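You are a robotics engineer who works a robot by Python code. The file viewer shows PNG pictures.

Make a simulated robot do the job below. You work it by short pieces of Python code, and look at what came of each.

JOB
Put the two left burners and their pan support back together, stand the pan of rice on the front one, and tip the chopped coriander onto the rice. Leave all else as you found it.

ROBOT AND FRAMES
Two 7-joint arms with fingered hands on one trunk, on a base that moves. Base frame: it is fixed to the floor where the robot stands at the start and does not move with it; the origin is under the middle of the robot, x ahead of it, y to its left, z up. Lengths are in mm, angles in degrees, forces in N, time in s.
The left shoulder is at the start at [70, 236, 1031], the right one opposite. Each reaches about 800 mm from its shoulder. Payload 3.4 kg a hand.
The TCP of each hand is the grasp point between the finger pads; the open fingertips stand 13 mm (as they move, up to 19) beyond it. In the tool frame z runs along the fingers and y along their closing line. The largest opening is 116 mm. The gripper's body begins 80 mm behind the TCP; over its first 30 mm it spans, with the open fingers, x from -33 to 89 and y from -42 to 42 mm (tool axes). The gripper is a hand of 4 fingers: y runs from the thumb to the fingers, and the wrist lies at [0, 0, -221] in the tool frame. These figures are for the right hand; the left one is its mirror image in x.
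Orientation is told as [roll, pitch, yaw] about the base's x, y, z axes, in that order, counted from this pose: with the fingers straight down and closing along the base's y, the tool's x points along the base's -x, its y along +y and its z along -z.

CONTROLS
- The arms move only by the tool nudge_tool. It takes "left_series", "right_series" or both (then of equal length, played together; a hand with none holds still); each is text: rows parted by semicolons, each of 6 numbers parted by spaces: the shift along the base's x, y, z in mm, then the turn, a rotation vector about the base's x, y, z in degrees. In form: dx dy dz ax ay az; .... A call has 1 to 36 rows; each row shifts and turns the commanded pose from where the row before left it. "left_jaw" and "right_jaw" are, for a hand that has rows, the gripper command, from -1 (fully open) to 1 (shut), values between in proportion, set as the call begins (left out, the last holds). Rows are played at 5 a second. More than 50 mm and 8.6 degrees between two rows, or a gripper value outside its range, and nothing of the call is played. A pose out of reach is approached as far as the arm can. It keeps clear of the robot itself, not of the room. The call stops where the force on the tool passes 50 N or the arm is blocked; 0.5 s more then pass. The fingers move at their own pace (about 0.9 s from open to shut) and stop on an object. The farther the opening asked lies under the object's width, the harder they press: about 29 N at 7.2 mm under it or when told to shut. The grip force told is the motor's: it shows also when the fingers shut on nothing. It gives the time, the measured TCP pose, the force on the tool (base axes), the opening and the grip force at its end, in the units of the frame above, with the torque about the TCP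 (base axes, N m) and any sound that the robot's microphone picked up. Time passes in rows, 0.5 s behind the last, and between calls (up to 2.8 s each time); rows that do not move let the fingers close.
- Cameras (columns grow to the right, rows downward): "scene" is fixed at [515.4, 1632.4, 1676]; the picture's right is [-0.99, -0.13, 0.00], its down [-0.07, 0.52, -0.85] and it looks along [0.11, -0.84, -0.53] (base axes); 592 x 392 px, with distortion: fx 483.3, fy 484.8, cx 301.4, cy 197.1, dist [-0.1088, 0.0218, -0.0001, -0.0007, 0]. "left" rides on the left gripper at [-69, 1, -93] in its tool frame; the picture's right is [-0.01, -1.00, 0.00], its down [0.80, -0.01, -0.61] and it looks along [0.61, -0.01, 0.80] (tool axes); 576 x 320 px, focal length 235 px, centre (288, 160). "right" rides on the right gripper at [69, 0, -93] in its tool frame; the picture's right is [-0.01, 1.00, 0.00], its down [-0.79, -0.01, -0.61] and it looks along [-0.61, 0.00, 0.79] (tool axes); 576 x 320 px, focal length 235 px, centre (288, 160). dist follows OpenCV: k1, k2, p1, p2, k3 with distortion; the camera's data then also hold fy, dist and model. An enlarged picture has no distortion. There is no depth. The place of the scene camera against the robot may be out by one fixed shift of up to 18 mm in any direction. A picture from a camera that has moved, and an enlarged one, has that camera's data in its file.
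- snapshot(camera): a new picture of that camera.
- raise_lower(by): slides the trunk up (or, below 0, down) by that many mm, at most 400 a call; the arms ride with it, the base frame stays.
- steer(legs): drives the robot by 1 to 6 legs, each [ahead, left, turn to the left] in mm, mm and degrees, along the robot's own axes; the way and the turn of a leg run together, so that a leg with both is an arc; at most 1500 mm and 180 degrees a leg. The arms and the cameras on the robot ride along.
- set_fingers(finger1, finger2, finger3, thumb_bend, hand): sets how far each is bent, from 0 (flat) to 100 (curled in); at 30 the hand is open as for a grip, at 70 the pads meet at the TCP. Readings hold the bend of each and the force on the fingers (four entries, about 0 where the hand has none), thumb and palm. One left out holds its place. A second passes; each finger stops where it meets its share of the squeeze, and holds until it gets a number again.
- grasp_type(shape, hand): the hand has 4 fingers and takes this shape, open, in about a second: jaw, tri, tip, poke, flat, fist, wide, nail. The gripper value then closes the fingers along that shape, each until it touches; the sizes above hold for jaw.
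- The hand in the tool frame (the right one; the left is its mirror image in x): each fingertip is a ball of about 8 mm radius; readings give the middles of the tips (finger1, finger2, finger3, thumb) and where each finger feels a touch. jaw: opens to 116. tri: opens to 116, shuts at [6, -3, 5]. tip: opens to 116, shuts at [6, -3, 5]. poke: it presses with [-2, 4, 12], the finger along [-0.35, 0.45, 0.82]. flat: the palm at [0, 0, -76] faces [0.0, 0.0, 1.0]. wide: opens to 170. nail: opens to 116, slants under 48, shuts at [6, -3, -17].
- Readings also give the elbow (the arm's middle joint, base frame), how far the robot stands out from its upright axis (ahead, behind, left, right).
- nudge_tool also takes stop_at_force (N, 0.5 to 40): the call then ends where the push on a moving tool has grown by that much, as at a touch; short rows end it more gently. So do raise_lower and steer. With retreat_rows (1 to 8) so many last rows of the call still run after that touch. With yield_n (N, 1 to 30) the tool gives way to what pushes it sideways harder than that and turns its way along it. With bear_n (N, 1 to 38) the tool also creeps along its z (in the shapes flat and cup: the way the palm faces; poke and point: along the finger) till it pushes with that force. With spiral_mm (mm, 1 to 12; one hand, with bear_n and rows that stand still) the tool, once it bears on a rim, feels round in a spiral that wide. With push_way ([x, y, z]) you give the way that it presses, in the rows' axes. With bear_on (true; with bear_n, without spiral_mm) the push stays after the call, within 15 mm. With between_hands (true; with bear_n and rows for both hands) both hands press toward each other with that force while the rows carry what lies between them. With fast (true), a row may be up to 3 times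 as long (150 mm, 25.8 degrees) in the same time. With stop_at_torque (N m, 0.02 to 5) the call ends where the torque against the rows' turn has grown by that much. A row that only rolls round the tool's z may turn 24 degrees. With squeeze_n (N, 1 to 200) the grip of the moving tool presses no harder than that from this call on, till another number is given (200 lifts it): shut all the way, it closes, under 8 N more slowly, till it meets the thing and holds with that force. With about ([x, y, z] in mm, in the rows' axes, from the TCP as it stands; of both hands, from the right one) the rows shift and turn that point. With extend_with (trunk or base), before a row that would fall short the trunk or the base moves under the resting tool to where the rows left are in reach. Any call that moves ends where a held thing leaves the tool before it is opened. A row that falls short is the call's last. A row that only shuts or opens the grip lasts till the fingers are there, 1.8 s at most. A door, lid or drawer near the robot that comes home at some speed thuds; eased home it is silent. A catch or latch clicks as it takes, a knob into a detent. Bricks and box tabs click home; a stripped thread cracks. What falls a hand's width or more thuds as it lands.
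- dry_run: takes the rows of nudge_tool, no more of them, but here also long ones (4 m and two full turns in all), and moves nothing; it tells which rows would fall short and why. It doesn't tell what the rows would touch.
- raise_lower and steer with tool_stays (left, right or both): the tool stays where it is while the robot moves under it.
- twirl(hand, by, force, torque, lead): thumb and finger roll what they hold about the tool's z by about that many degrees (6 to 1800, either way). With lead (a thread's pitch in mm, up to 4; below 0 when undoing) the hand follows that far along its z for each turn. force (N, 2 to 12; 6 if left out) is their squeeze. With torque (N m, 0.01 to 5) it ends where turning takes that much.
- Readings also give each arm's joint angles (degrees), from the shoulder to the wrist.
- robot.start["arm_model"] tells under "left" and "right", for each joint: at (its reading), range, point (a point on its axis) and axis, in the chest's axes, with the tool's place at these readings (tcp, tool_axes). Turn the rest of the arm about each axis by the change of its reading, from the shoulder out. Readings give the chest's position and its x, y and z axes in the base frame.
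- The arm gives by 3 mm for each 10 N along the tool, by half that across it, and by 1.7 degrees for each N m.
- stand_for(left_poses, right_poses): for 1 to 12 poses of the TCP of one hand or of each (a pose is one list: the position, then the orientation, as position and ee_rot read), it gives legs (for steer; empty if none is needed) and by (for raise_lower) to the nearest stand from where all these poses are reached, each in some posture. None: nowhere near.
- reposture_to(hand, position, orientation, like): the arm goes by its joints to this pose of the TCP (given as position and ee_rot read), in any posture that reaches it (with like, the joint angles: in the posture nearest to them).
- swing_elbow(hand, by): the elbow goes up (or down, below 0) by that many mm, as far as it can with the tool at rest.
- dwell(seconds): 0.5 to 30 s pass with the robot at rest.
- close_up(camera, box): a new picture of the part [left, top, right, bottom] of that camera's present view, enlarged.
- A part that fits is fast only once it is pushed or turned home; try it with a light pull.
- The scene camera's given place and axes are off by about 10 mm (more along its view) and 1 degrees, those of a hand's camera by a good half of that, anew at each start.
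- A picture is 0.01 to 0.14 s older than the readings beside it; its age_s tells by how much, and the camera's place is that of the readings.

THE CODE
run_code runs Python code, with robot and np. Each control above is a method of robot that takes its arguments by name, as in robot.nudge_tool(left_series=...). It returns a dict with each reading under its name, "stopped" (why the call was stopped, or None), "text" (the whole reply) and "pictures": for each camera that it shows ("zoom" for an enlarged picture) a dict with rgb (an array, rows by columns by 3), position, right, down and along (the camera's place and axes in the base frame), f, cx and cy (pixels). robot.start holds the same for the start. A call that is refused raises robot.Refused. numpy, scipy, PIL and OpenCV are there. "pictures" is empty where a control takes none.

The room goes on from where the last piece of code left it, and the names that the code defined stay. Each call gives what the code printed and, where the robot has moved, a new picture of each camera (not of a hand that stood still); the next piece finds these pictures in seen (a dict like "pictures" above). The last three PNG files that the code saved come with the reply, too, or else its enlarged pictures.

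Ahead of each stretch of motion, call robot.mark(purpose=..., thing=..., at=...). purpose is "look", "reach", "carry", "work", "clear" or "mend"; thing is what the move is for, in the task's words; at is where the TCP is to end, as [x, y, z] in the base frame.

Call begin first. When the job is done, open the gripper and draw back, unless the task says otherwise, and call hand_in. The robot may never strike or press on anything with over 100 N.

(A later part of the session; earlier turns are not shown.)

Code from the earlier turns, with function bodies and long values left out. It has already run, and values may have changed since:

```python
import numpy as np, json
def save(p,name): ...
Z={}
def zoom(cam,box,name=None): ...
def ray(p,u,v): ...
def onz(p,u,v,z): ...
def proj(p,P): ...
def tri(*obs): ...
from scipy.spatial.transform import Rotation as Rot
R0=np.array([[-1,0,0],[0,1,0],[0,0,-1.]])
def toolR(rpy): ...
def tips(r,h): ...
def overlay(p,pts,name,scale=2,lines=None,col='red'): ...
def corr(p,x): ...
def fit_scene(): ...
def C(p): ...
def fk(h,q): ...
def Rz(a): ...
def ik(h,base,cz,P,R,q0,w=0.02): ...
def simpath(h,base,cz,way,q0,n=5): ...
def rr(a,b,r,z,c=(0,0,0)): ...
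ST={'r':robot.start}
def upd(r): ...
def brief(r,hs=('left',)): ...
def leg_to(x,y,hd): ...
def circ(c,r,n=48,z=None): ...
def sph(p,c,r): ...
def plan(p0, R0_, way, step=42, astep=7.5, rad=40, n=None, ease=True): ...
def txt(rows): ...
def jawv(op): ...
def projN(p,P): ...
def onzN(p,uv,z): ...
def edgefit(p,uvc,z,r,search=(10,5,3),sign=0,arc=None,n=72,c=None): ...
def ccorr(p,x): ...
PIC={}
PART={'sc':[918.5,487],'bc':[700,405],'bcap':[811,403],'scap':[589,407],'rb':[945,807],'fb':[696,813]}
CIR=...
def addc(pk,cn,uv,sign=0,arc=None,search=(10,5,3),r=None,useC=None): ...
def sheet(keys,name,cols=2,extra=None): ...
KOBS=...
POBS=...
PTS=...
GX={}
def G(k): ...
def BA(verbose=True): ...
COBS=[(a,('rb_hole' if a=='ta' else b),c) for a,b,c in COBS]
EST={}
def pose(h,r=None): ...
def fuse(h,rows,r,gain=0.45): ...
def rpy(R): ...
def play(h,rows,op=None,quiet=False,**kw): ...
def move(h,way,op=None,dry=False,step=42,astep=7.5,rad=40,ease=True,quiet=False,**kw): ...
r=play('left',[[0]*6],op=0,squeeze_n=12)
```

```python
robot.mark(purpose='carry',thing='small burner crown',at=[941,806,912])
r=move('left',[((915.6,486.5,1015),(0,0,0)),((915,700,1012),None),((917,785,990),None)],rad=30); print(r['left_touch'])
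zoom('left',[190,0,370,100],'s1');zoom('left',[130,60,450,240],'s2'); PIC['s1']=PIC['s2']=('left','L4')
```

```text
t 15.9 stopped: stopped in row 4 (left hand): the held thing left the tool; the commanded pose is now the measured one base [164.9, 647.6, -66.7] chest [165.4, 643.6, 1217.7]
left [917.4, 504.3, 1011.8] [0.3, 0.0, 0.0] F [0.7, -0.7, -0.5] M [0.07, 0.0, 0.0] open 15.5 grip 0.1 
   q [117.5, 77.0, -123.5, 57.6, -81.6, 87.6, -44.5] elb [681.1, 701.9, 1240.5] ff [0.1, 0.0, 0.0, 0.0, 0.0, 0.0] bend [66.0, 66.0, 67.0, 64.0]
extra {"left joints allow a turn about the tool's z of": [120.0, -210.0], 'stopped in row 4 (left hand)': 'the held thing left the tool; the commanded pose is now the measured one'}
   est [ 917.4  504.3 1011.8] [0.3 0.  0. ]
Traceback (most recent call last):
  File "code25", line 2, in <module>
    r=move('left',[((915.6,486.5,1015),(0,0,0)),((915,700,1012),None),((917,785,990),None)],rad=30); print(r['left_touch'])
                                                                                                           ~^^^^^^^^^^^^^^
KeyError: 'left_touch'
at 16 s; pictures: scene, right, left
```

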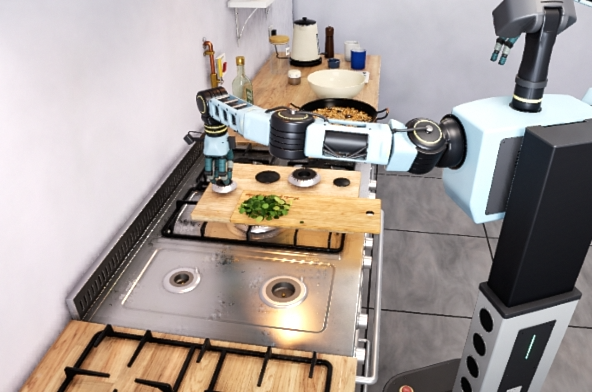

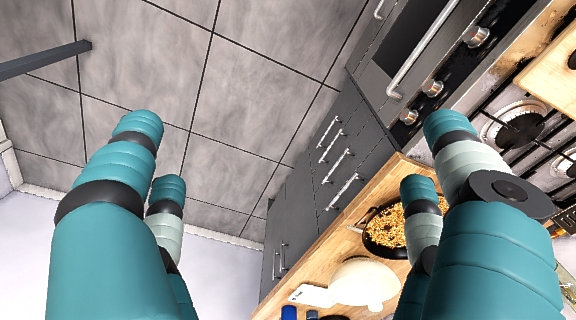

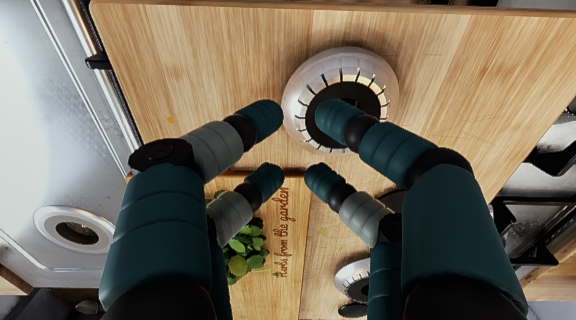

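```python
print(ST['r']['text'])
zoom('left',[250,30,430,170],'s1');zoom('scene',[190,150,260,205],'s2');zoom('left',[20,190,140,270],'s3'); PIC['s1']=PIC['s3']=('left','L4'); PIC['s2']=('scene',None)
pts,c,rr_=edgefit(G('s1'),None,967.7,36.7,c=PART['sc'],sign=-1,arc=(-100,100),search=(14,6,3)); print(c,rr_,len(pts))
pts,c,rr_=edgefit(G('s1'),None,980.1,22.2,c=PART['sc'],sign=1,arc=(-70,150),search=(14,6,3)); print(c,rr_,len(pts))
```

```text
time: 15.9
left_position: [917.4, 504.3, 1011.8]
left_ee_rot: [0.3, 0.0, 0.0]
left_force: [0.7, -0.7, -0.5]
left_moment: [0.07, 0.0, 0.0]
left_opening: 15.5
left_grasp_force: 0.1
left_shape: jaw
left_bend: [66.0, 66.0, 67.0, 64.0]
left_finger forces: [0.1, 0.0, 0.0, 0.0, 0.0, 0.0]
left_fingertips: [[-19.3, 13.8, 3.8], [19.4, 14.2, 4.3], [19.0, -13.1, 4.6], [-18.7, -15.8, 4.2]]
left_joint angles: [117.5, 77.0, -123.5, 57.6, -81.6, 87.6, -44.5]
left_elbow: [681.1, 701.9, 1240.5]
right_position: [116.4, 237.4, 1299.3]
right_ee_rot: [0.0, 0.2, -66.6]
right_force: [0.4, -0.4, -0.1]
right_moment: [0.0, -0.01, 0.02]
right_opening: 116.0
right_grasp_force: 0.1
right_shape: jaw
right_bend: [30.0, 30.0, 30.0, 30.0]
right_finger forces: [0.0, 0.0, 0.0, 0.1, 0.0, 0.0]
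right_fingertips: [[18.9, 65.4, 4.2], [-18.7, 65.4, 5.1], [-19.0, -66.0, 4.9], [19.2, -66.2, 4.8]]
right_joint angles: [-13.5, 138.7, 51.7, 99.3, 143.4, -103.6, -44.9]
right_elbow: [-148.0, 361.0, 1425.1]
left joints allow a turn about the tool's z of: [120.0, -210.0]
trunk travel left (down, up): [-724.0, 216.0]
robot x, y, heading: [164.9, 647.6, -66.7]
stands out: [490.0, 263.0, 727.0, 476.0]
chest position: [165.4, 643.6, 1217.7]
chest axes: [[0.3942, -0.919, -0.0033], [0.919, 0.3942, -0.0007], [0.002, -0.0027, 1.0]]
stopped in row 4 (left hand): the held thing left the tool; the commanded pose is now the measured one
[921.4 484.2 967.7] 33.739232240054854 41
[916.9 488.  980.1] 19.23523653339293 36
at 16 s; pictures: 052_zoom.png, 053_zoom.png, 054_zoom.png
```

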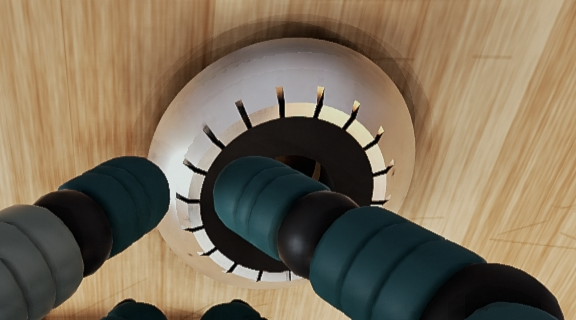

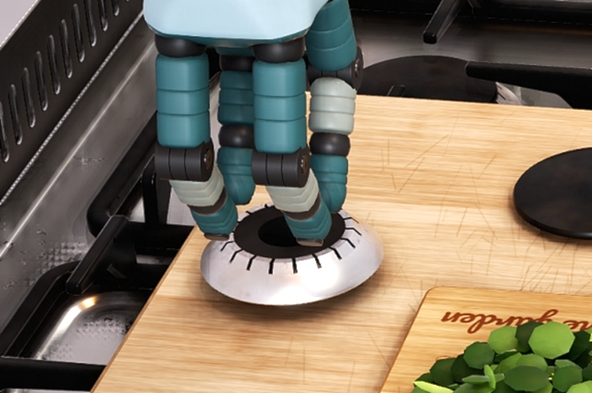

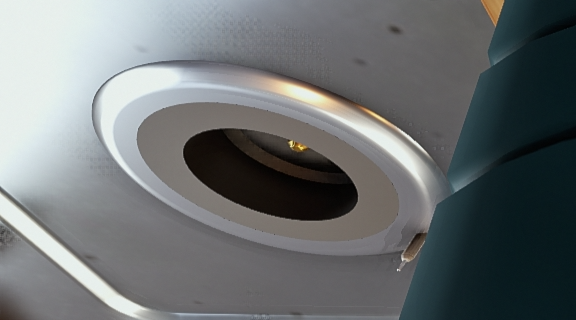

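```python
addc('s3','fb_ring',(268,172),1,useC=G('s3'));addc('s3','fb_hole',(270,175),1,useC=G('s3'))
PART['sc2']=[917,486]; CIR['sc2_top']=['sc2',980.1,22.2]; CIR['sc2_rim']=['sc2',967.7,36.7]
addc('s2','sc2_top',(291,228),1,useC=G('s2'),arc=(20,160),search=(6,3,2)); addc('s2','sc2_rim',(292,256),0,useC=G('s2'),arc=(0,190),search=(6,3,2))
COBS.append(('s1','sc2_top',np.array([(300,116.5),(250,127),(340,126),(365,152),(373,185),(201,200),(208,235),(235,262),(270,271)],float)))
COBS.append(('s1','sc2_rim',np.array([(305,37.5),(220,63),(165,125),(380,68),(414,140)],float)))
BA(); sheet(['s1','s2','s3'],'s1.png')
```

```text
s3 fb_ring 72 [695.4 811.6 903.3] 40.8
s3 fb_hole 69 [695.5 811.6 903.3] 27.1
s2 sc2_top 68 [919.4 479.9 980.1] 22.1
s2 sc2_rim 72 [919.3 479.9 967.7] 36.6
cost 88.04802719750168 {'scene': [-13.52, -9.06, 12.78, -0.67, -0.55, 0.27], 'left': [-3.99, 2.69, -0.92, -0.17, 0.19, 0.05], 'right': [1.21, -3.26, -0.03, 0.46, 0.15, -0.17]}
{'L0': [0.02, -0.04, -0.02, -0.01, 0.01, -0.0], 'L1': [-0.44, -3.47, 0.38, -0.02, -0.01, 0.08], 'L2': [0.67, 0.29, 0.12, 0.11, 0.01, 0.02], 'L3': [-1.15, 0.73, -0.69, -0.03, -0.03, -0.0], 'L4': [0.45, 0.1, 0.05, -0.03, 0.03, -0.12], 'R0': [0.05, -0.1, -0.0, 0.01, 0.01, -0.01]}
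{'sc': [915.4, 486.8], 'bc': [698.6, 406.8], 'bcap': [808.3, 404.5], 'scap': [589.1, 408.7], 'rb': [940.3, 806.9], 'fb': [692.9, 811.4], 'sc2': [919.1, 480.6]}
{'sc_top': [980.6, 22.2], 'sc_hole': [980.3, 12.6], 'sc_rim': [968.2, 36.7], 'bc_top': [980.6, 34.1], 'bc_hole': [979.0, 18.0], 'bc_rim': [968.3, 48.7], 'bcap': [962.7, 37.7], 'scap': [963.0, 25.9], 'rb_ring': [904.1, 29.1], 'rb_hole': [904.1, 18.5], 'fb_ring': [904.2, 41.0], 'fb_hole': [904.2, 27.3], 'sc2_top': [980.7, 22.3], 'sc2_rim': [968.1, 36.6]}
{'nh': [451.7, -73.2, 995.2], 'fh': [822.0, -77.1, 996.1], 'led': [133.3, -121.3, 243.2], 'hc': [859.5, 493.2, 965.2], 'hole': [504.6, 565.7, 967.3], 'bbc': [537.8, 330.2, 957.5], 'spot': [905.3, 594.9, 958.7]}
at 16 s; pictures: s1.png
```

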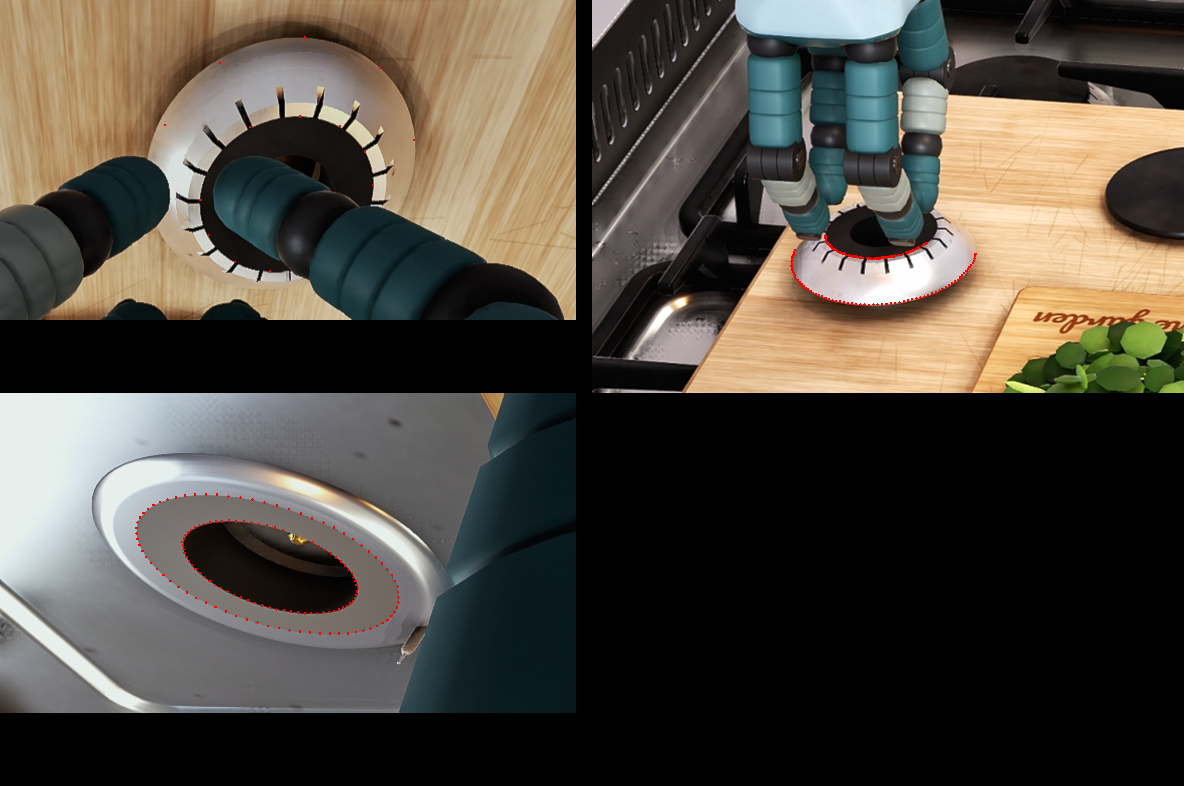

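```python
robot.mark(purpose='mend',thing='small burner crown',at=[919,481,970])
p,R=pose('left'); rows=plan(p,R,[((919,481,1008),(0,0,0)),((919,481,977),None)],step=14,rad=10)
r=play('left',rows,op=84)
r=play('left',[[0,0,-3,0,0,0]]*4,stop_at_force=3); print(r['left_fingertips'])
```

```text
t 18.0 stopped: None base [164.9, 647.4, -66.7] chest [166.2, 646.3, 1216.6]
left [919.0, 485.1, 975.9] [-0.3, -0.1, 0.1] F [-0.2, -0.8, -0.4] M [0.0, 0.04, 0.02] open 82.7 grip 0.0 
   q [109.3, 72.6, -123.3, 53.4, -76.4, 81.3, -45.1] elb [682.2, 684.5, 1238.2] ff [0.0, 0.0, 0.0, 0.1, 0.0, 0.0] bend [41.0, 41.0, 41.0, 42.0]
extra {"left joints allow a turn about the tool's z of": [120.0, -220.0]}
   est [919.  482.9 976.5] [-0.1 -0.   0. ]
t 19.4 stopped: stopped in row 4 (left hand): the force on the tool changed by as much as was asked; the commanded pose now lies on the row's line, as far along as the tool got base [164.9, 647.4, -66.7] chest [166.2, 646.5, 1216.5]
left [918.0, 485.7, 968.5] [-0.2, -0.1, 0.1] F [-0.4, -0.2, 0.9] M [0.07, 0.02, 0.01] open 82.7 grip 0.0 
   q [107.9, 72.3, -123.2, 53.0, -75.8, 80.3, -45.3] elb [682.2, 679.4, 1235.1] ff [0.2, 0.5, 0.0, 0.0, 0.0, 0.0] bend [41.0, 41.0, 41.0, 42.0]
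extra {'left_touch': [None, [19.2, 53.8, 11.9], None, None], "left joints allow a turn about the tool's z of": [120.0, -220.0], 'stopped in row 4 (left hand)': "the force on the tool changed by as much as was asked; the commanded pose now lies on the row's line, as far along as the tool got"}
   est [918.  485.7 968.5] [-0.2 -0.1  0.1]
[[-19.5, 49.7, 4.2], [18.4, 49.7, 4.2], [18.3, -50.2, 4.4], [-18.5, -49.9, 3.9]]
at 19 s; pictures: scene, right, left
```

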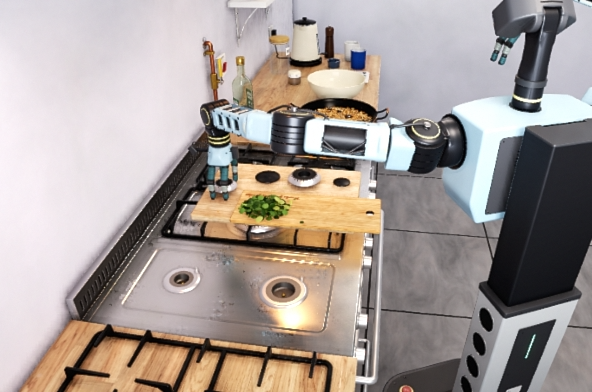

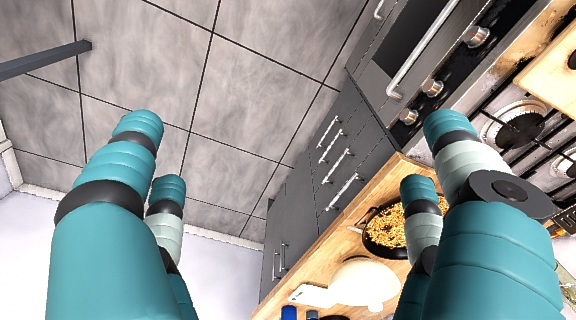

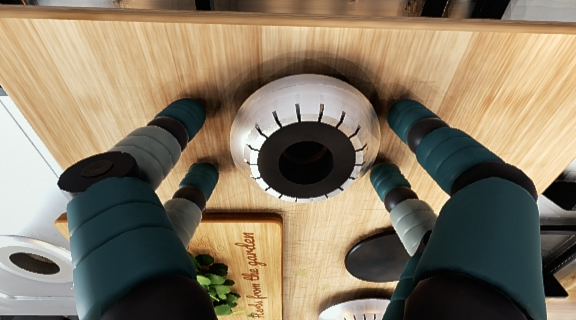

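```python
r=play('left',[[0.7,-4.7,0.8,0.1,0.1,0],[0]*6,[0]*6,[0]*6,[0]*6],op=0,squeeze_n=12); print(r['left_fingertips'])
zoom('left',[130,60,450,240],'q2');zoom('scene',[190,150,260,205],'s2b')
```

```text
t 21.0 stopped: None base [164.9, 647.4, -66.7] chest [166.3, 646.4, 1216.6]
left [919.2, 478.3, 971.7] [-0.3, -0.1, 0.1] F [-0.4, -0.3, 0.0] M [-0.01, -0.03, 0.01] open 57.1 grip 12.2 
   q [107.5, 71.3, -122.9, 52.1, -75.4, 80.3, -45.2] elb [682.5, 675.7, 1238.0] ff [9.3, 9.5, 8.8, 0.0, 9.7, 0.0] bend [49.0, 50.0, 51.0, 51.0]
extra {'left_mean force': [0.29, -0.2, -0.15], 'left_touch': [[-17.7, 34.2, 2.2], [17.3, 32.8, 1.4], [16.7, -30.2, 2.8], [-16.0, -31.7, 3.1]], 'right_mean force': [-0.2, 0.21, 0.1], "left joints allow a turn about the tool's z of": [120.0, -220.0]}
   est [918.9 479.8 970.4] [-0.2 -0.   0.1]
[[-18.5, 38.8, 4.9], [19.3, 37.2, 5.4], [18.9, -34.9, 4.2], [-18.7, -35.8, 4.5]]
at 21 s; pictures: scene, left, 059_zoom.png, 060_zoom.png
```

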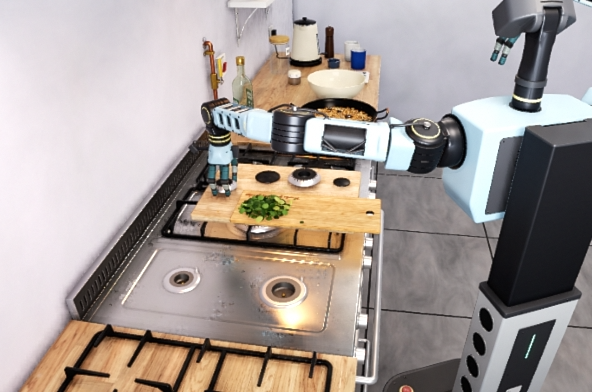

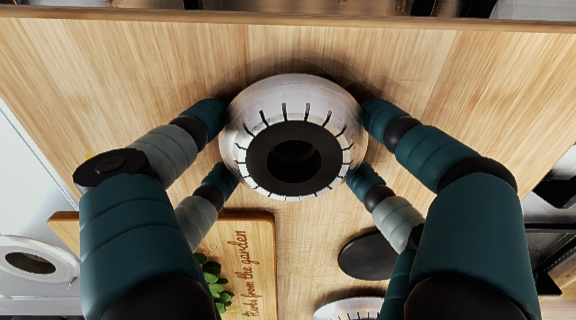

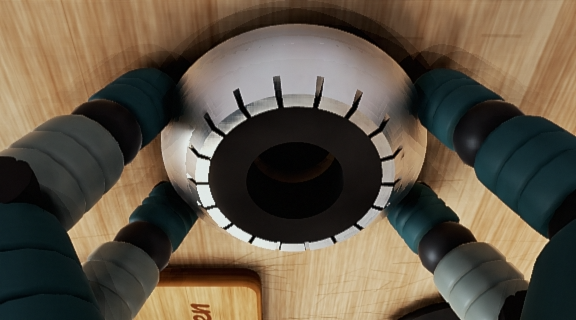

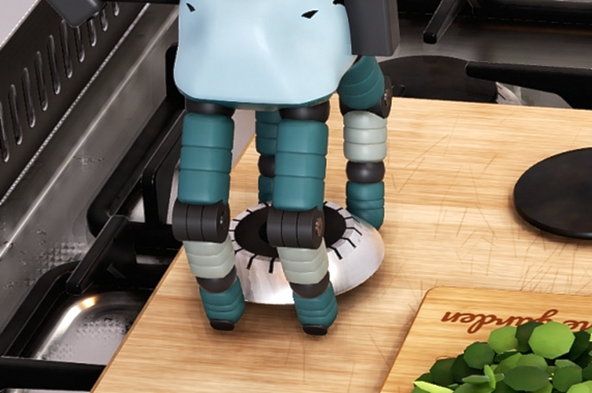

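```python
robot.mark(purpose='carry',thing='small burner crown',at=[940,807,914])
p,R=pose('left'); rows=np.vstack([[[0,0,4,0,0,0],[0,0,8,0,0,0]],plan(p+[0,0,12],R,[((919,481,1012),(0,0,0)),((917,700,1010),None),((917,785,990),None)],rad=25,step=36)])
r=play('left',rows); print(r.get('left_touch'))
zoom('left',[170,0,350,100],'t1');zoom('left',[130,60,450,240],'t2'); PIC['t1']=PIC['t2']=('left','L5')
```

```text
t 24.1 stopped: None base [164.9, 647.4, -66.7] chest [166.3, 647.1, 1213.4]
left [916.8, 785.6, 991.2] [0.0, 0.3, 0.0] F [0.3, 0.7, -0.6] M [0.01, -0.04, 0.01] open 56.7 grip 11.8 
   q [121.8, 114.1, -100.5, 64.2, -109.6, 101.3, -73.9] elb [621.3, 844.4, 1164.5] ff [10.6, 10.2, 10.1, 0.1, 10.5, 0.0] bend [49.0, 50.0, 51.0, 51.0]
extra {'left_touch': [[-16.8, 34.4, 2.8], [17.0, 32.1, 1.9], [17.0, -30.9, 1.2], [-16.7, -32.2, 1.7]], "left joints allow a turn about the tool's z of": [100.0, -250.0]}
   est [916.9 785.3 990.5] [ 0.   0.1 -0. ]
[[-16.8, 34.4, 2.8], [17.0, 32.1, 1.9], [17.0, -30.9, 1.2], [-16.7, -32.2, 1.7]]
at 24 s; pictures: scene, left, 063_zoom.png, 064_zoom.png
```

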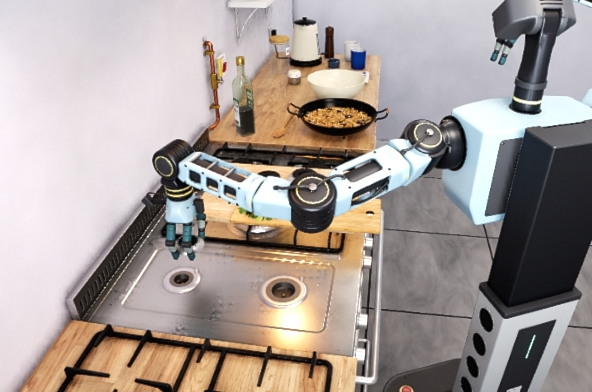

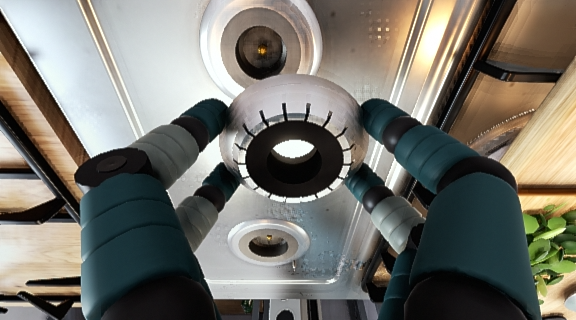

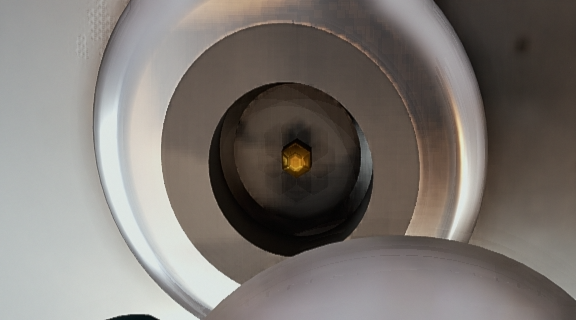

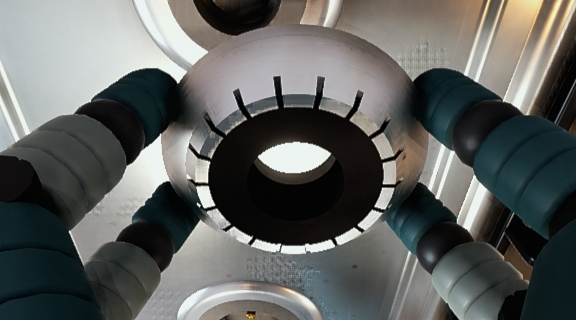

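```python
addc('t1','rb_ring',(290,155),1,useC=G('t1'),arc=(-110,140));addc('t1','rb_hole',(290,167),1,useC=G('t1'),arc=(-150,170))
zoom('left',[215,205,325,275],'t3');PIC['t3']=('left','L5');addc('t3','fb_hole',None,1,useC=G('t3'),search=(14,5,3));addc('t3','fb_ring',None,1,useC=G('t3'),search=(14,5,3))
BA()
def held(pk,uv,rad,z0,sign=1,arc=None):
    # height from the known radius
    p=G(pk); pts,c,r_=edgefit(p,uv,z0,rad,sign=sign,arc=arc); o=np.array(p['position']); c2=o+(c-o)*rad/r_
    return c2,len(pts)
c,n=held('t2',(296,177),22.25,1001); print('crown top',c,n,'rel. TCP',c-ST['r']['left_position'])
pts,cb,rb=edgefit(G('t1'),(290,167),CIR['rb_hole'][1],18.5,sign=1,arc=(-150,170)); print('base',cb,rb,'shift',cb-c)
zoom('scene',[145,215,235,300],'t4'); sheet(['t1','t3'],'s1.png'); save(Z['t4'],'s2.png')
```

```text
t1 rb_ring 72 [940.7 807.2 904.1] 29.0
t1 rb_hole 70 [940.8 807.2 904.1] 18.5
t3 fb_hole 65 [694.  812.1 904.2] 27.3
t3 fb_ring 67 [694.  812.1 904.2] 41.0
cost 89.89647170257109 {'scene': [-13.62, -8.39, 12.81, -0.64, -0.55, 0.28], 'left': [-3.9, 2.8, -0.99, -0.16, 0.2, 0.05], 'right': [1.13, -3.25, -0.01, 0.46, 0.14, -0.17]}
{'L0': [0.02, -0.04, -0.02, -0.01, 0.01, -0.0], 'L1': [-0.52, -3.56, 0.43, -0.03, -0.03, 0.08], 'L2': [0.56, 0.18, 0.17, 0.12, 0.01, 0.03], 'L3': [-1.25, 0.57, -0.65, -0.02, -0.03, -0.0], 'L4': [0.42, -0.05, 0.01, -0.03, 0.01, -0.1], 'L5': [0.15, 0.36, -0.07, -0.0, 0.05, -0.01], 'R0': [0.04, -0.1, 0.0, 0.01, 0.01, -0.01]}
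{'sc': [915.5, 486.8], 'bc': [698.7, 406.7], 'bcap': [808.3, 404.5], 'scap': [589.1, 408.7], 'rb': [940.4, 806.9], 'fb': [693.0, 811.5], 'sc2': [919.2, 480.5]}
{'sc_top': [980.6, 22.2], 'sc_hole': [980.3, 12.6], 'sc_rim': [968.2, 36.7], 'bc_top': [980.5, 34.1], 'bc_hole': [979.0, 18.0], 'bc_rim': [968.2, 48.7], 'bcap': [962.7, 37.7], 'scap': [962.9, 25.9], 'rb_ring': [904.0, 29.1], 'rb_hole': [904.0, 18.5], 'fb_ring': [904.1, 41.0], 'fb_hole': [904.1, 27.3], 'sc2_top': [980.7, 22.4], 'sc2_rim': [968.1, 36.6]}
{'nh': [451.7, -73.4, 995.3], 'fh': [822.0, -77.3, 996.2], 'led': [133.4, -121.7, 243.0], 'hc': [859.5, 493.1, 965.1], 'hole': [504.6, 565.8, 967.1], 'bbc': [537.9, 330.2, 957.4], 'spot': [905.4, 594.9, 958.6]}
crown top [ 918.1  784.8 1002.4] 70 rel. TCP [ 1.3 -0.8 11.2]
base [940.4 806.9 904. ] 18.531731549092473 shift [ 22.3  22.1 -98.5]
at 24 s; pictures: s1.png, s2.png
```

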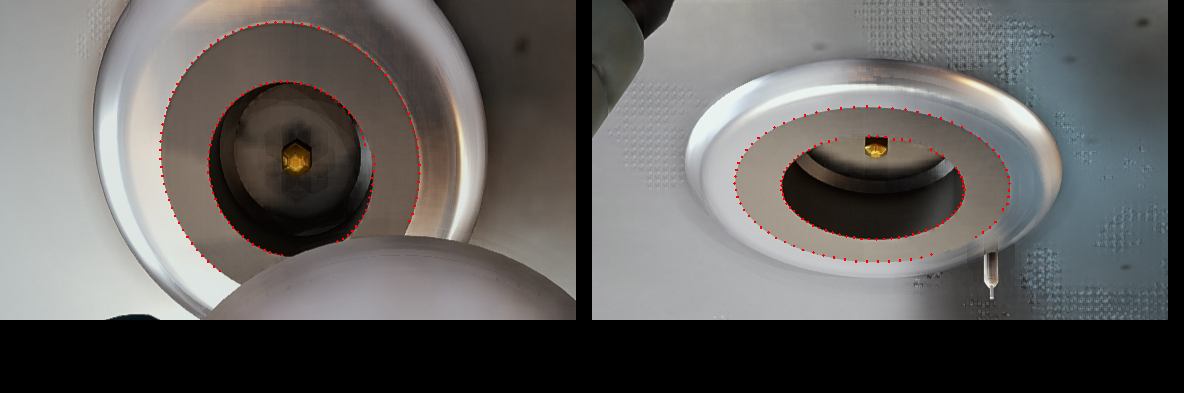

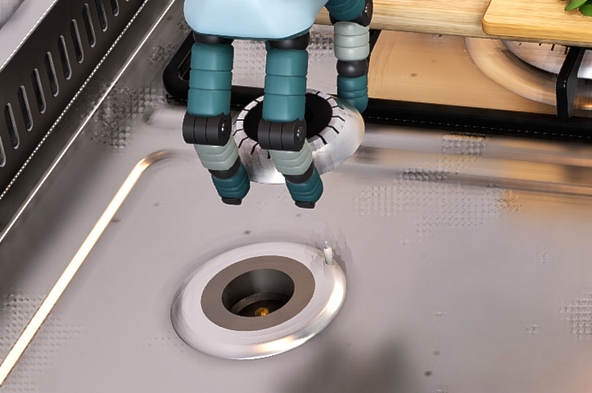

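```python
X,e=tri((G('d'),384,108),(G('p_rb'),103,251)); print('rear ign top',X,e,X[:2]-PART['rb'],np.degrees(np.arctan2(*(X[:2]-PART['rb'])[::-1])))
X,e=tri((G('d'),388,138),(G('p_rb'),155,238)); print('rear ign foot',X,e,X[:2]-PART['rb'])
X,e=tri((G('c'),415,131),(G('s3'),398,270),(G('t3'),399,298)); print('front ign top',X,e,X[:2]-PART['fb'],np.degrees(np.arctan2(*(X[:2]-PART['fb'])[::-1])))
print('jet',tri((G('t1'),297,158),(G('d'),299,202)))
print('flange',[np.linalg.norm(onz(G('t1'),u,v,900)[:2]-PART['rb']) for u,v in [(94,130),(487,160)]])
move('left',[((939.3,807.4,950),(0,0,20)),((939.3,807.4,912),None)],dry=True)
```

```text
rear ign top [911.3 778.5 918. ] [0.2, 0.2] [-29.1 -28.4] -135.65000214670212
rear ign foot [911.3 778.2 902.2] [0.4, 0.4] [-29.1 -28.7]
front ign top [655.3 775.5 917.9] [0.3, 0.2, 0.2] [-37.8 -36.1] -136.30586578477934
jet (array([940.5, 806.4, 890.1]), [0.4, 0.4])
flange [np.float64(44.534894325630546), np.float64(44.78944180001281)]
5 every row is in reach
left fingertips at the last pose, as now bent (base frame): [[944.0, 849.0, 906.0], [909.0, 835.0, 906.0], [933.0, 767.0, 908.0], [970.0, 779.0, 907.0]]
at 24 s; pictures: scene
```

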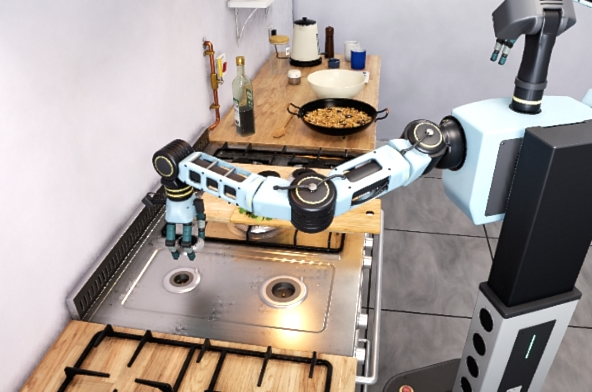

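```python
p,R=pose('left'); tx,ty=p[0]+22.6,p[1]+21.5
r=move('left',[((tx,ty,950),(0,0,20)),((tx,ty,926),None)],step=20,rad=15); print(r.get('left_touch'))
zoom('scene',[150,245,220,305],'u1');zoom('left',[130,60,450,240],'u2'); PIC['u1']=('scene',None);PIC['u2']=('left','L6')
c,n=held('u2',(296,177),22.25,937); print('crown top',c,n,'rel. TCP',c-r['left_position'])
pts,c1,r1=edgefit(G('u1'),None,c[2],22.25,c=c,sign=1,search=(8,4,2)); print('scene crown',c1,r1,len(pts))
overlay(G('u1'),[],'o1.png',lines=[circ(PART['rb']+[c[2]],22.25),circ(PART['rb']+[c[2]-12.4],36.7),circ(PART['rb']+[904],18.5)])
overlay(G('u2'),[],'o2.png',lines=[circ(PART['rb']+[c[2]],22.25),circ(PART['rb']+[900],44.7),circ(PART['rb']+[904],18.5)])
```

```text
t 25.8 stopped: None base [164.9, 647.4, -66.7] chest [166.9, 647.0, 1222.0]
left [938.3, 805.6, 924.1] [0.0, -0.3, 19.7] F [-0.5, 0.4, -0.3] M [0.04, 0.02, 0.01] open 56.6 grip 11.8 
   q [125.5, 110.3, -117.7, 49.5, -102.9, 86.8, -60.9] elb [635.5, 826.5, 1169.8] ff [10.4, 10.2, 10.0, 0.1, 10.6, 0.1] bend [49.0, 50.0, 52.0, 51.0]
extra {'left_touch': [[-17.1, 34.1, 1.8], [16.6, 32.2, 2.1], [16.8, -30.6, 1.8], [-16.8, -32.0, 2.2]], "left joints allow a turn about the tool's z of": [110.0, -240.0]}
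   est [939.  806.2 925.1] [ 0.  -0.1 19.9]
[[-17.1, 34.1, 1.8], [16.6, 32.2, 2.1], [16.8, -30.6, 1.8], [-16.8, -32.0, 2.2]]
crown top [939.6 805.2 937.1] 69 rel. TCP [ 1.3 -0.4 13. ]
scene crown [937.7 805.5 937.1] 23.023394117793135 23
at 26 s; pictures: scene, left, o1.png, o2.png
```

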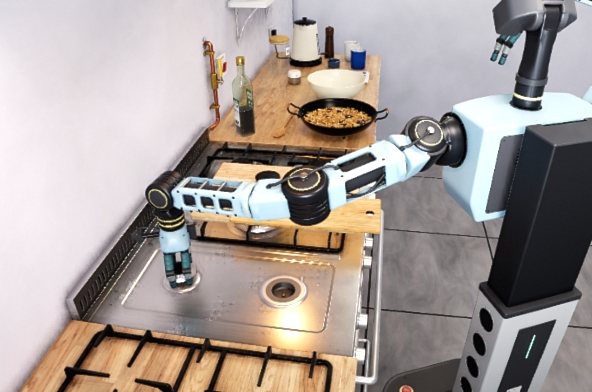

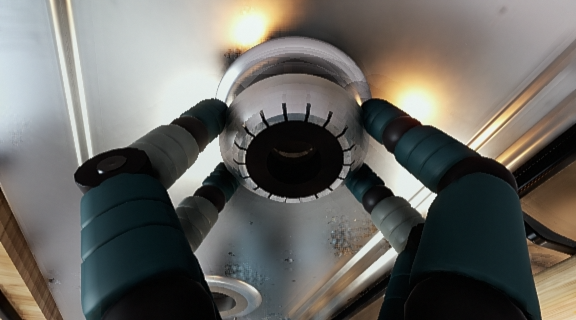

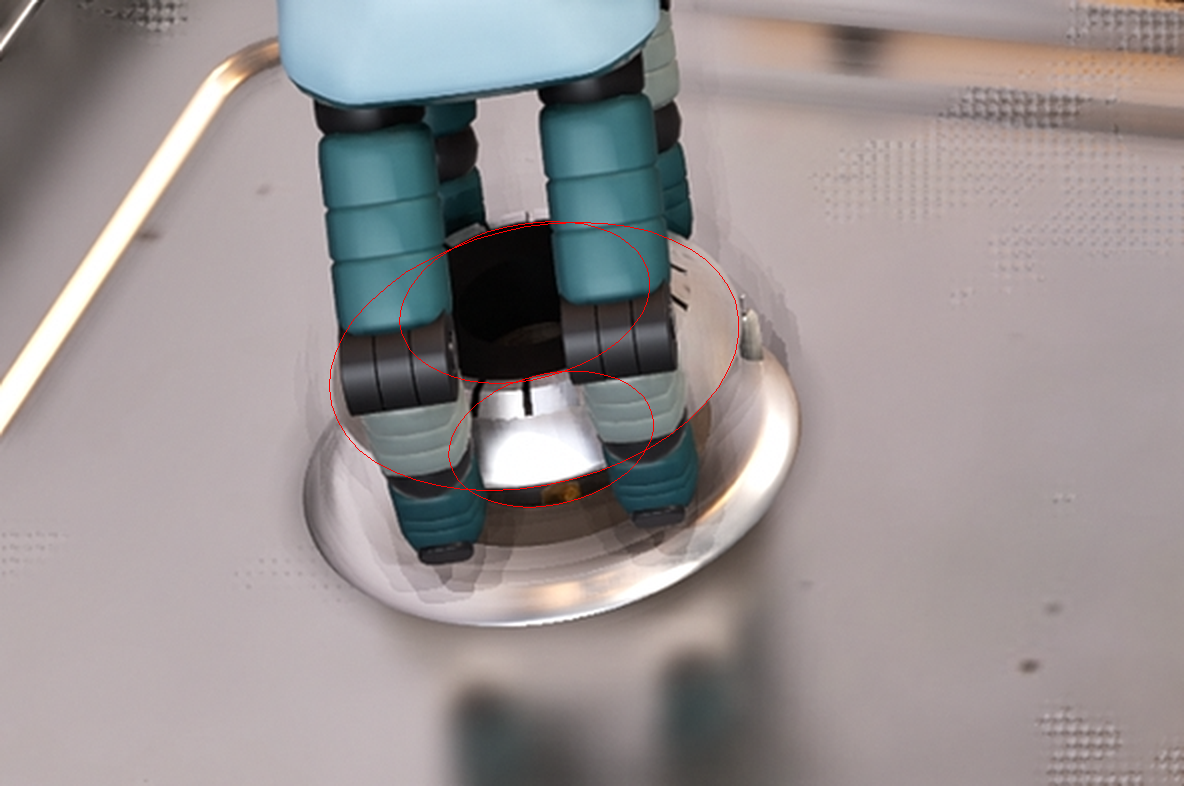

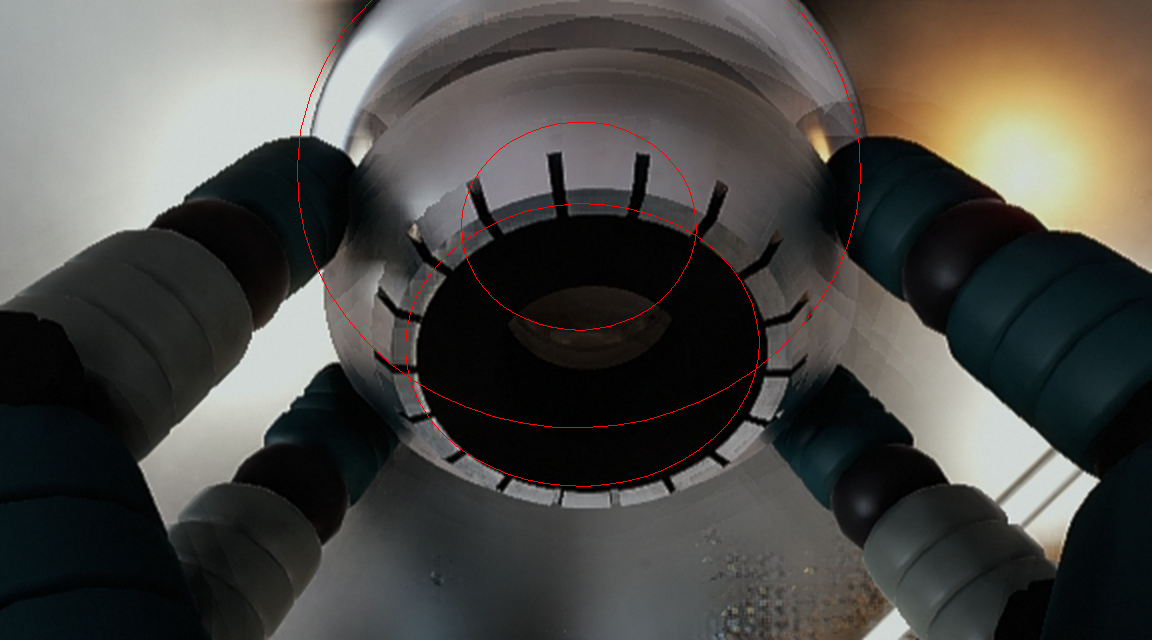

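```python
r=play('left',[[0.1,0.1,-4,0,0,0]]*5,stop_at_force=4); print(r.get('left_touch'),r['left_fingertips'])
zoom('scene',[150,245,220,305],'u1');zoom('left',[130,20,450,220],'u2')
```

```text
t 27.4 stopped: stopped in row 5 (left hand): the force on the tool changed by as much as was asked; the commanded pose now lies on the row's line, as far along as the tool got base [164.9, 647.4, -66.7] chest [166.4, 646.9, 1223.8]
left [942.0, 805.2, 912.3] [-0.1, -0.3, 19.7] F [-0.4, -0.5, 1.8] M [0.0, -0.02, -0.02] open 56.6 grip 12.2 
   q [130.0, 110.2, -122.6, 47.1, -103.1, 85.0, -62.1] elb [636.8, 821.5, 1166.5] ff [11.9, 10.6, 10.8, 0.0, 12.3, 0.0] bend [49.0, 50.0, 52.0, 51.0]
extra {'left_touch': [[-16.2, 34.2, 2.0], [16.1, 31.5, 2.1], [16.6, -30.8, 2.3], [-17.0, -31.7, 2.8]], "left joints allow a turn about the tool's z of": [110.0, -240.0], 'stopped in row 5 (left hand)': "the force on the tool changed by as much as was asked; the commanded pose now lies on the row's line, as far along as the tool got"}
   est [942.  805.2 912.3] [-0.1 -0.3 19.7]
[[-16.2, 34.2, 2.0], [16.1, 31.5, 2.1], [16.6, -30.8, 2.3], [-17.0, -31.7, 2.8]] [[-18.8, 37.8, 5.1], [19.3, 37.2, 5.4], [18.9, -34.9, 4.2], [-18.6, -35.7, 4.0]]
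at 27 s; pictures: scene, left, 075_zoom.png, 076_zoom.png
```

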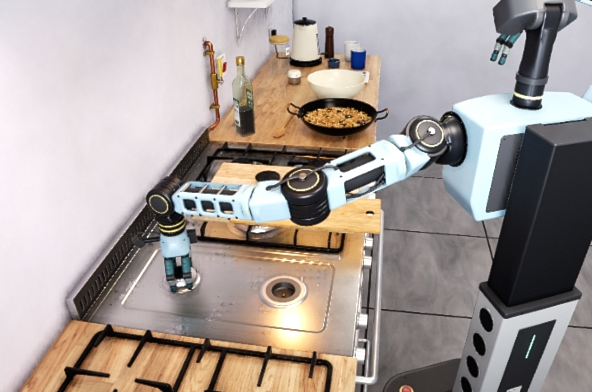

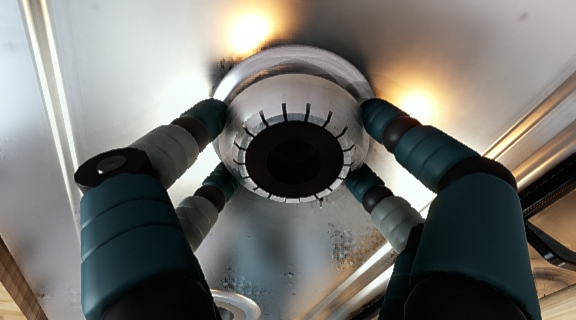

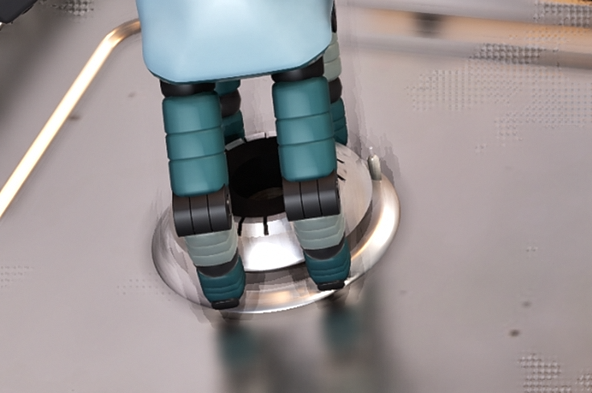

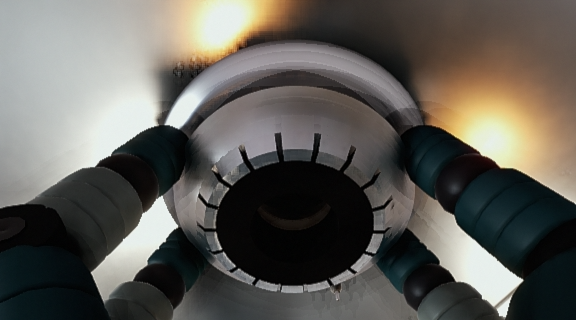

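```python
robot.mark(purpose='clear',thing='small burner crown',at=[940,806,950])
r=play('left',[[0,0,0.3,0,0,0],[0]*6,[0,0,1,0,0,0]],op=80)
zoom('scene',[150,245,220,305],'u1');zoom('left',[130,20,450,220],'u2');PIC['u2']=('left','L7')
overlay(G('u1'),[],'o1.png',lines=[circ(PART['rb']+[917.5],22.25),circ(PART['rb']+[905],36.7)])
overlay(G('u2'),[],'o2.png',lines=[circ(PART['rb']+[917.5],22.25),circ(PART['rb']+[900],44.7),circ(PART['rb']+[905],36.7)])
```

```text
t 29.2 stopped: None base [164.9, 647.4, -66.7] chest [166.8, 647.1, 1223.8]
left [941.9, 804.9, 912.8] [0.0, -0.3, 19.7] F [-0.4, -0.8, 0.7] M [-0.02, 0.03, -0.03] open 80.5 grip 0.0 
   q [129.7, 110.2, -122.3, 47.4, -103.3, 85.2, -61.9] elb [633.6, 822.3, 1165.3] ff [0.1, 0.0, 0.1, 0.0, 0.1, 0.0] bend [42.0, 42.0, 42.0, 42.0]
extra {"left joints allow a turn about the tool's z of": [110.0, -240.0]}
   est [942.  805.1 913.2] [-0.1 -0.3 19.7]
at 29 s; pictures: scene, left, o1.png, o2.png
```

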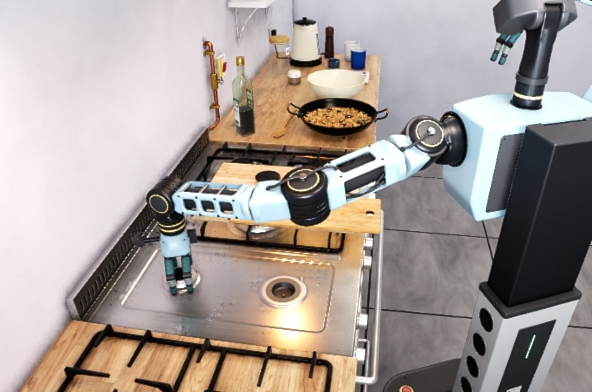

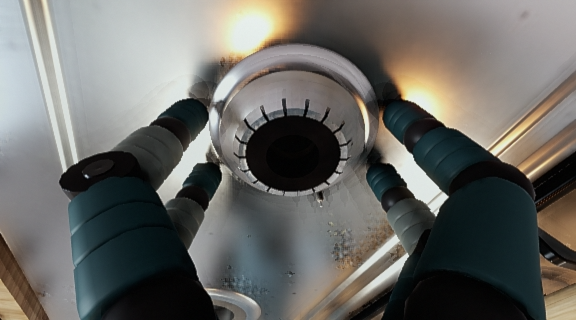

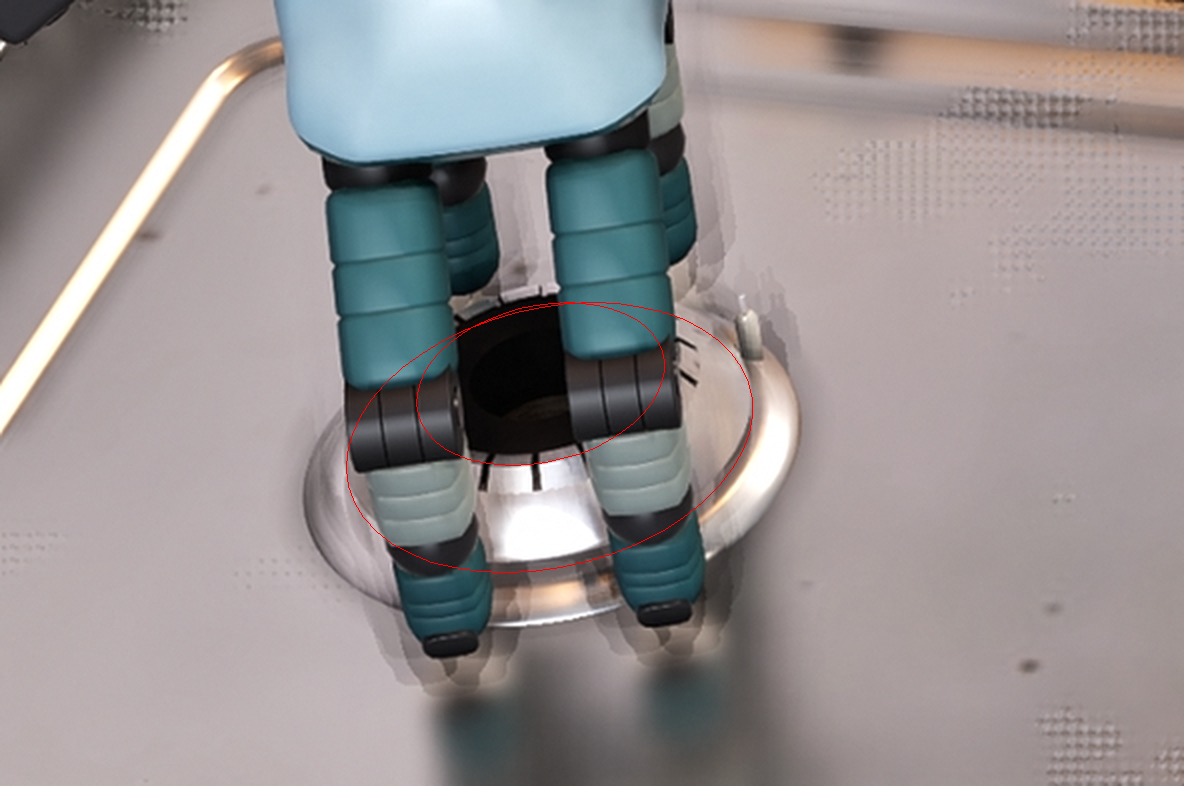

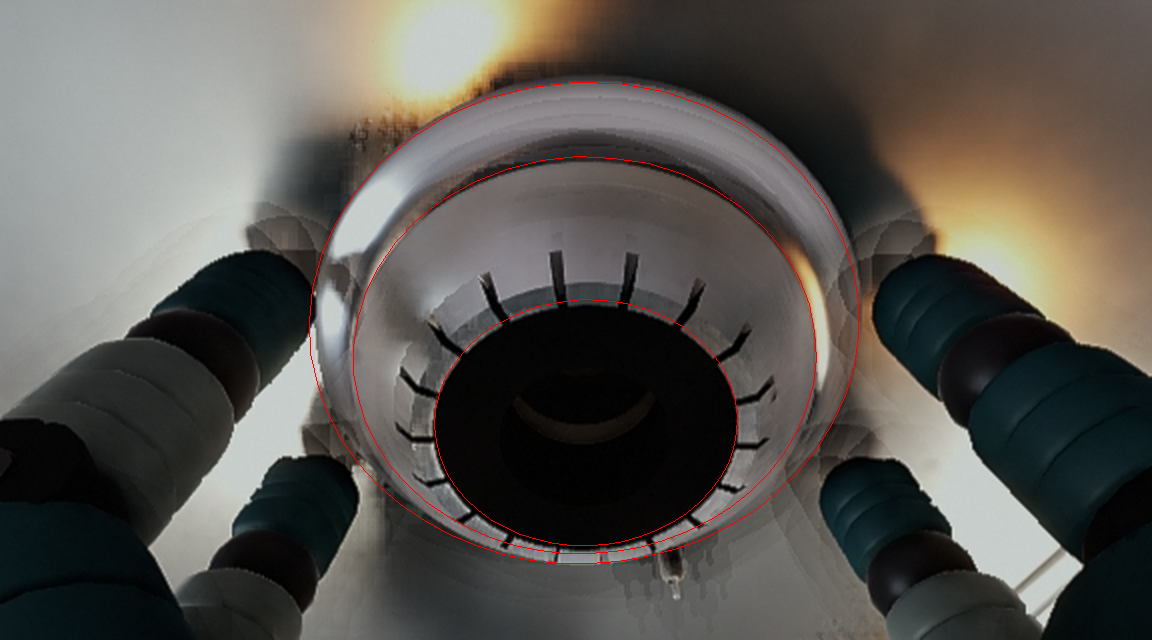

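```python
w1=[((941,805,1010),(0,0,15)),((720,560,1050),(0,0,0)),((589,409,1030),None)]
move('left',w1,dry=True)
move('left',w1+[((589,409,969),None)],dry=True)
move('left',[((941,805,1010),(0,0,15)),((699,407,1020),(0,0,0)),((693,811,1000),(0,0,10)),((693,811,912),(0,0,15))],dry=True,step=50)
q=simpath('left',(164.9,647.4,-66.7),1223,[(P,o or (0,0,0)) for P,o in w1]+[((589,409,969),(0,0,0))],ST['r']['left_joint angles'])
```

```text
17 every row is in reach
left fingertips at the last pose, as now bent (base frame): [[606.0, 459.0, 1024.0], [568.0, 458.0, 1025.0], [568.0, 362.0, 1025.0], [605.0, 362.0, 1025.0]]
18 every row is in reach
left fingertips at the last pose, as now bent (base frame): [[606.0, 459.0, 963.0], [568.0, 458.0, 964.0], [568.0, 362.0, 964.0], [605.0, 362.0, 963.0]]
23 left hand would fall short: row 19, 20, 21 (row 19: joint 2 at its end (1 is at the shoulder); short by 32.0 mm and 1.0 degrees; another posture of the arm reaches the last pose; with extend_with the robot looks for a place from which the rows are in reach)
left fingertips at the last pose, as now bent (base frame): [[696.0, 865.0, 907.0], [660.0, 854.0, 907.0], [685.0, 761.0, 907.0], [721.0, 771.0, 907.0]]
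(941, 805, 1010) (0, 0, 15) q [ 79.6 106.6 -84.1  49.3 -85.2  88.9 -65.5] err 0.0 max 0.0 elbow [ 636.9  826.9 1234.9]
(720, 560, 1050) (0, 0, 0) q [ 53.7 117.3 -55.  120.8 -75.5  83.6 -15.6] err 0.0 max 0.0 elbow [ 611.8  843.8 1298. ]
(589, 409, 1030) (0, 0, 0) q [ 64.   75.4 -56.6 124.  -90.7 100.4  23.4] err 0.0 max 0.0 elbow [ 681.1  694.4 1196.9]
(589, 409, 969) (0, 0, 0) q [ 81.   77.5 -86.9 123.9 -94.7  86.5  23.2] err 0.0 max 0.0 elbow [ 681.8  698.6 1211.2]
at 29 s; pictures: scene
```

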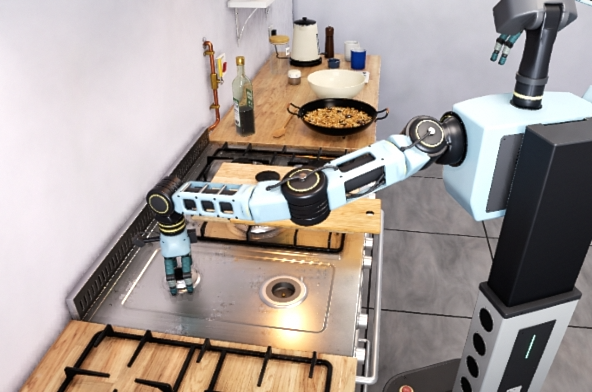

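```python
robot.mark(purpose='reach',thing='small burner cap',at=[589,409,969])
r=move('left',[((941,805,1010),(0,0,15)),((720,560,1050),(0,0,0)),((589,409,1020),None)],rad=45)
zoom('left',[210,40,380,150],'v1');zoom('scene',[150,250,220,300],'v2');PIC['v1']=('left','L8');PIC['v2']=('scene',None)
PART['sc3']=list(PART['rb']); CIR['sc3_top']=['sc3',919,22.25]; CIR['sc3_rim']=['sc3',907,36.7]
addc('v2','sc3_top',None,1,useC=G('v2')); addc('v2','sc3_rim',None,0,useC=G('v2'),arc=(20,170),search=(4,3,2))
addc('v1','scap',None,1,useC=G('v1'),search=(14,5,3))
```

```text
t 33.9 stopped: None base [164.9, 647.4, -66.7] chest [167.3, 646.3, 1226.2]
left [587.7, 410.4, 1018.6] [-0.1, 0.2, 0.3] F [-0.8, -0.2, 0.5] M [0.0, 0.01, 0.0] open 80.5 grip 0.0 
   q [95.1, 78.1, -92.4, 124.9, -87.6, 91.2, 23.9] elb [682.8, 700.3, 1235.2] ff [0.0, 0.0, 0.0, 0.1, 0.0, 0.1] bend [42.0, 42.0, 42.0, 42.0]
extra {"left joints allow a turn about the tool's z of": [190.0, -140.0]}
   est [ 588.4  409.6 1019.4] [-0.   0.1  0.1]
v2 sc3_top 72 [940.6 805.9 919. ] 22.3
v2 sc3_rim 72 [940.5 806.3 907. ] 36.6
v1 scap 72 [588.7 409.2 962.9] 25.2
at 34 s; pictures: scene, left, 087_zoom.png, 088_zoom.png
```

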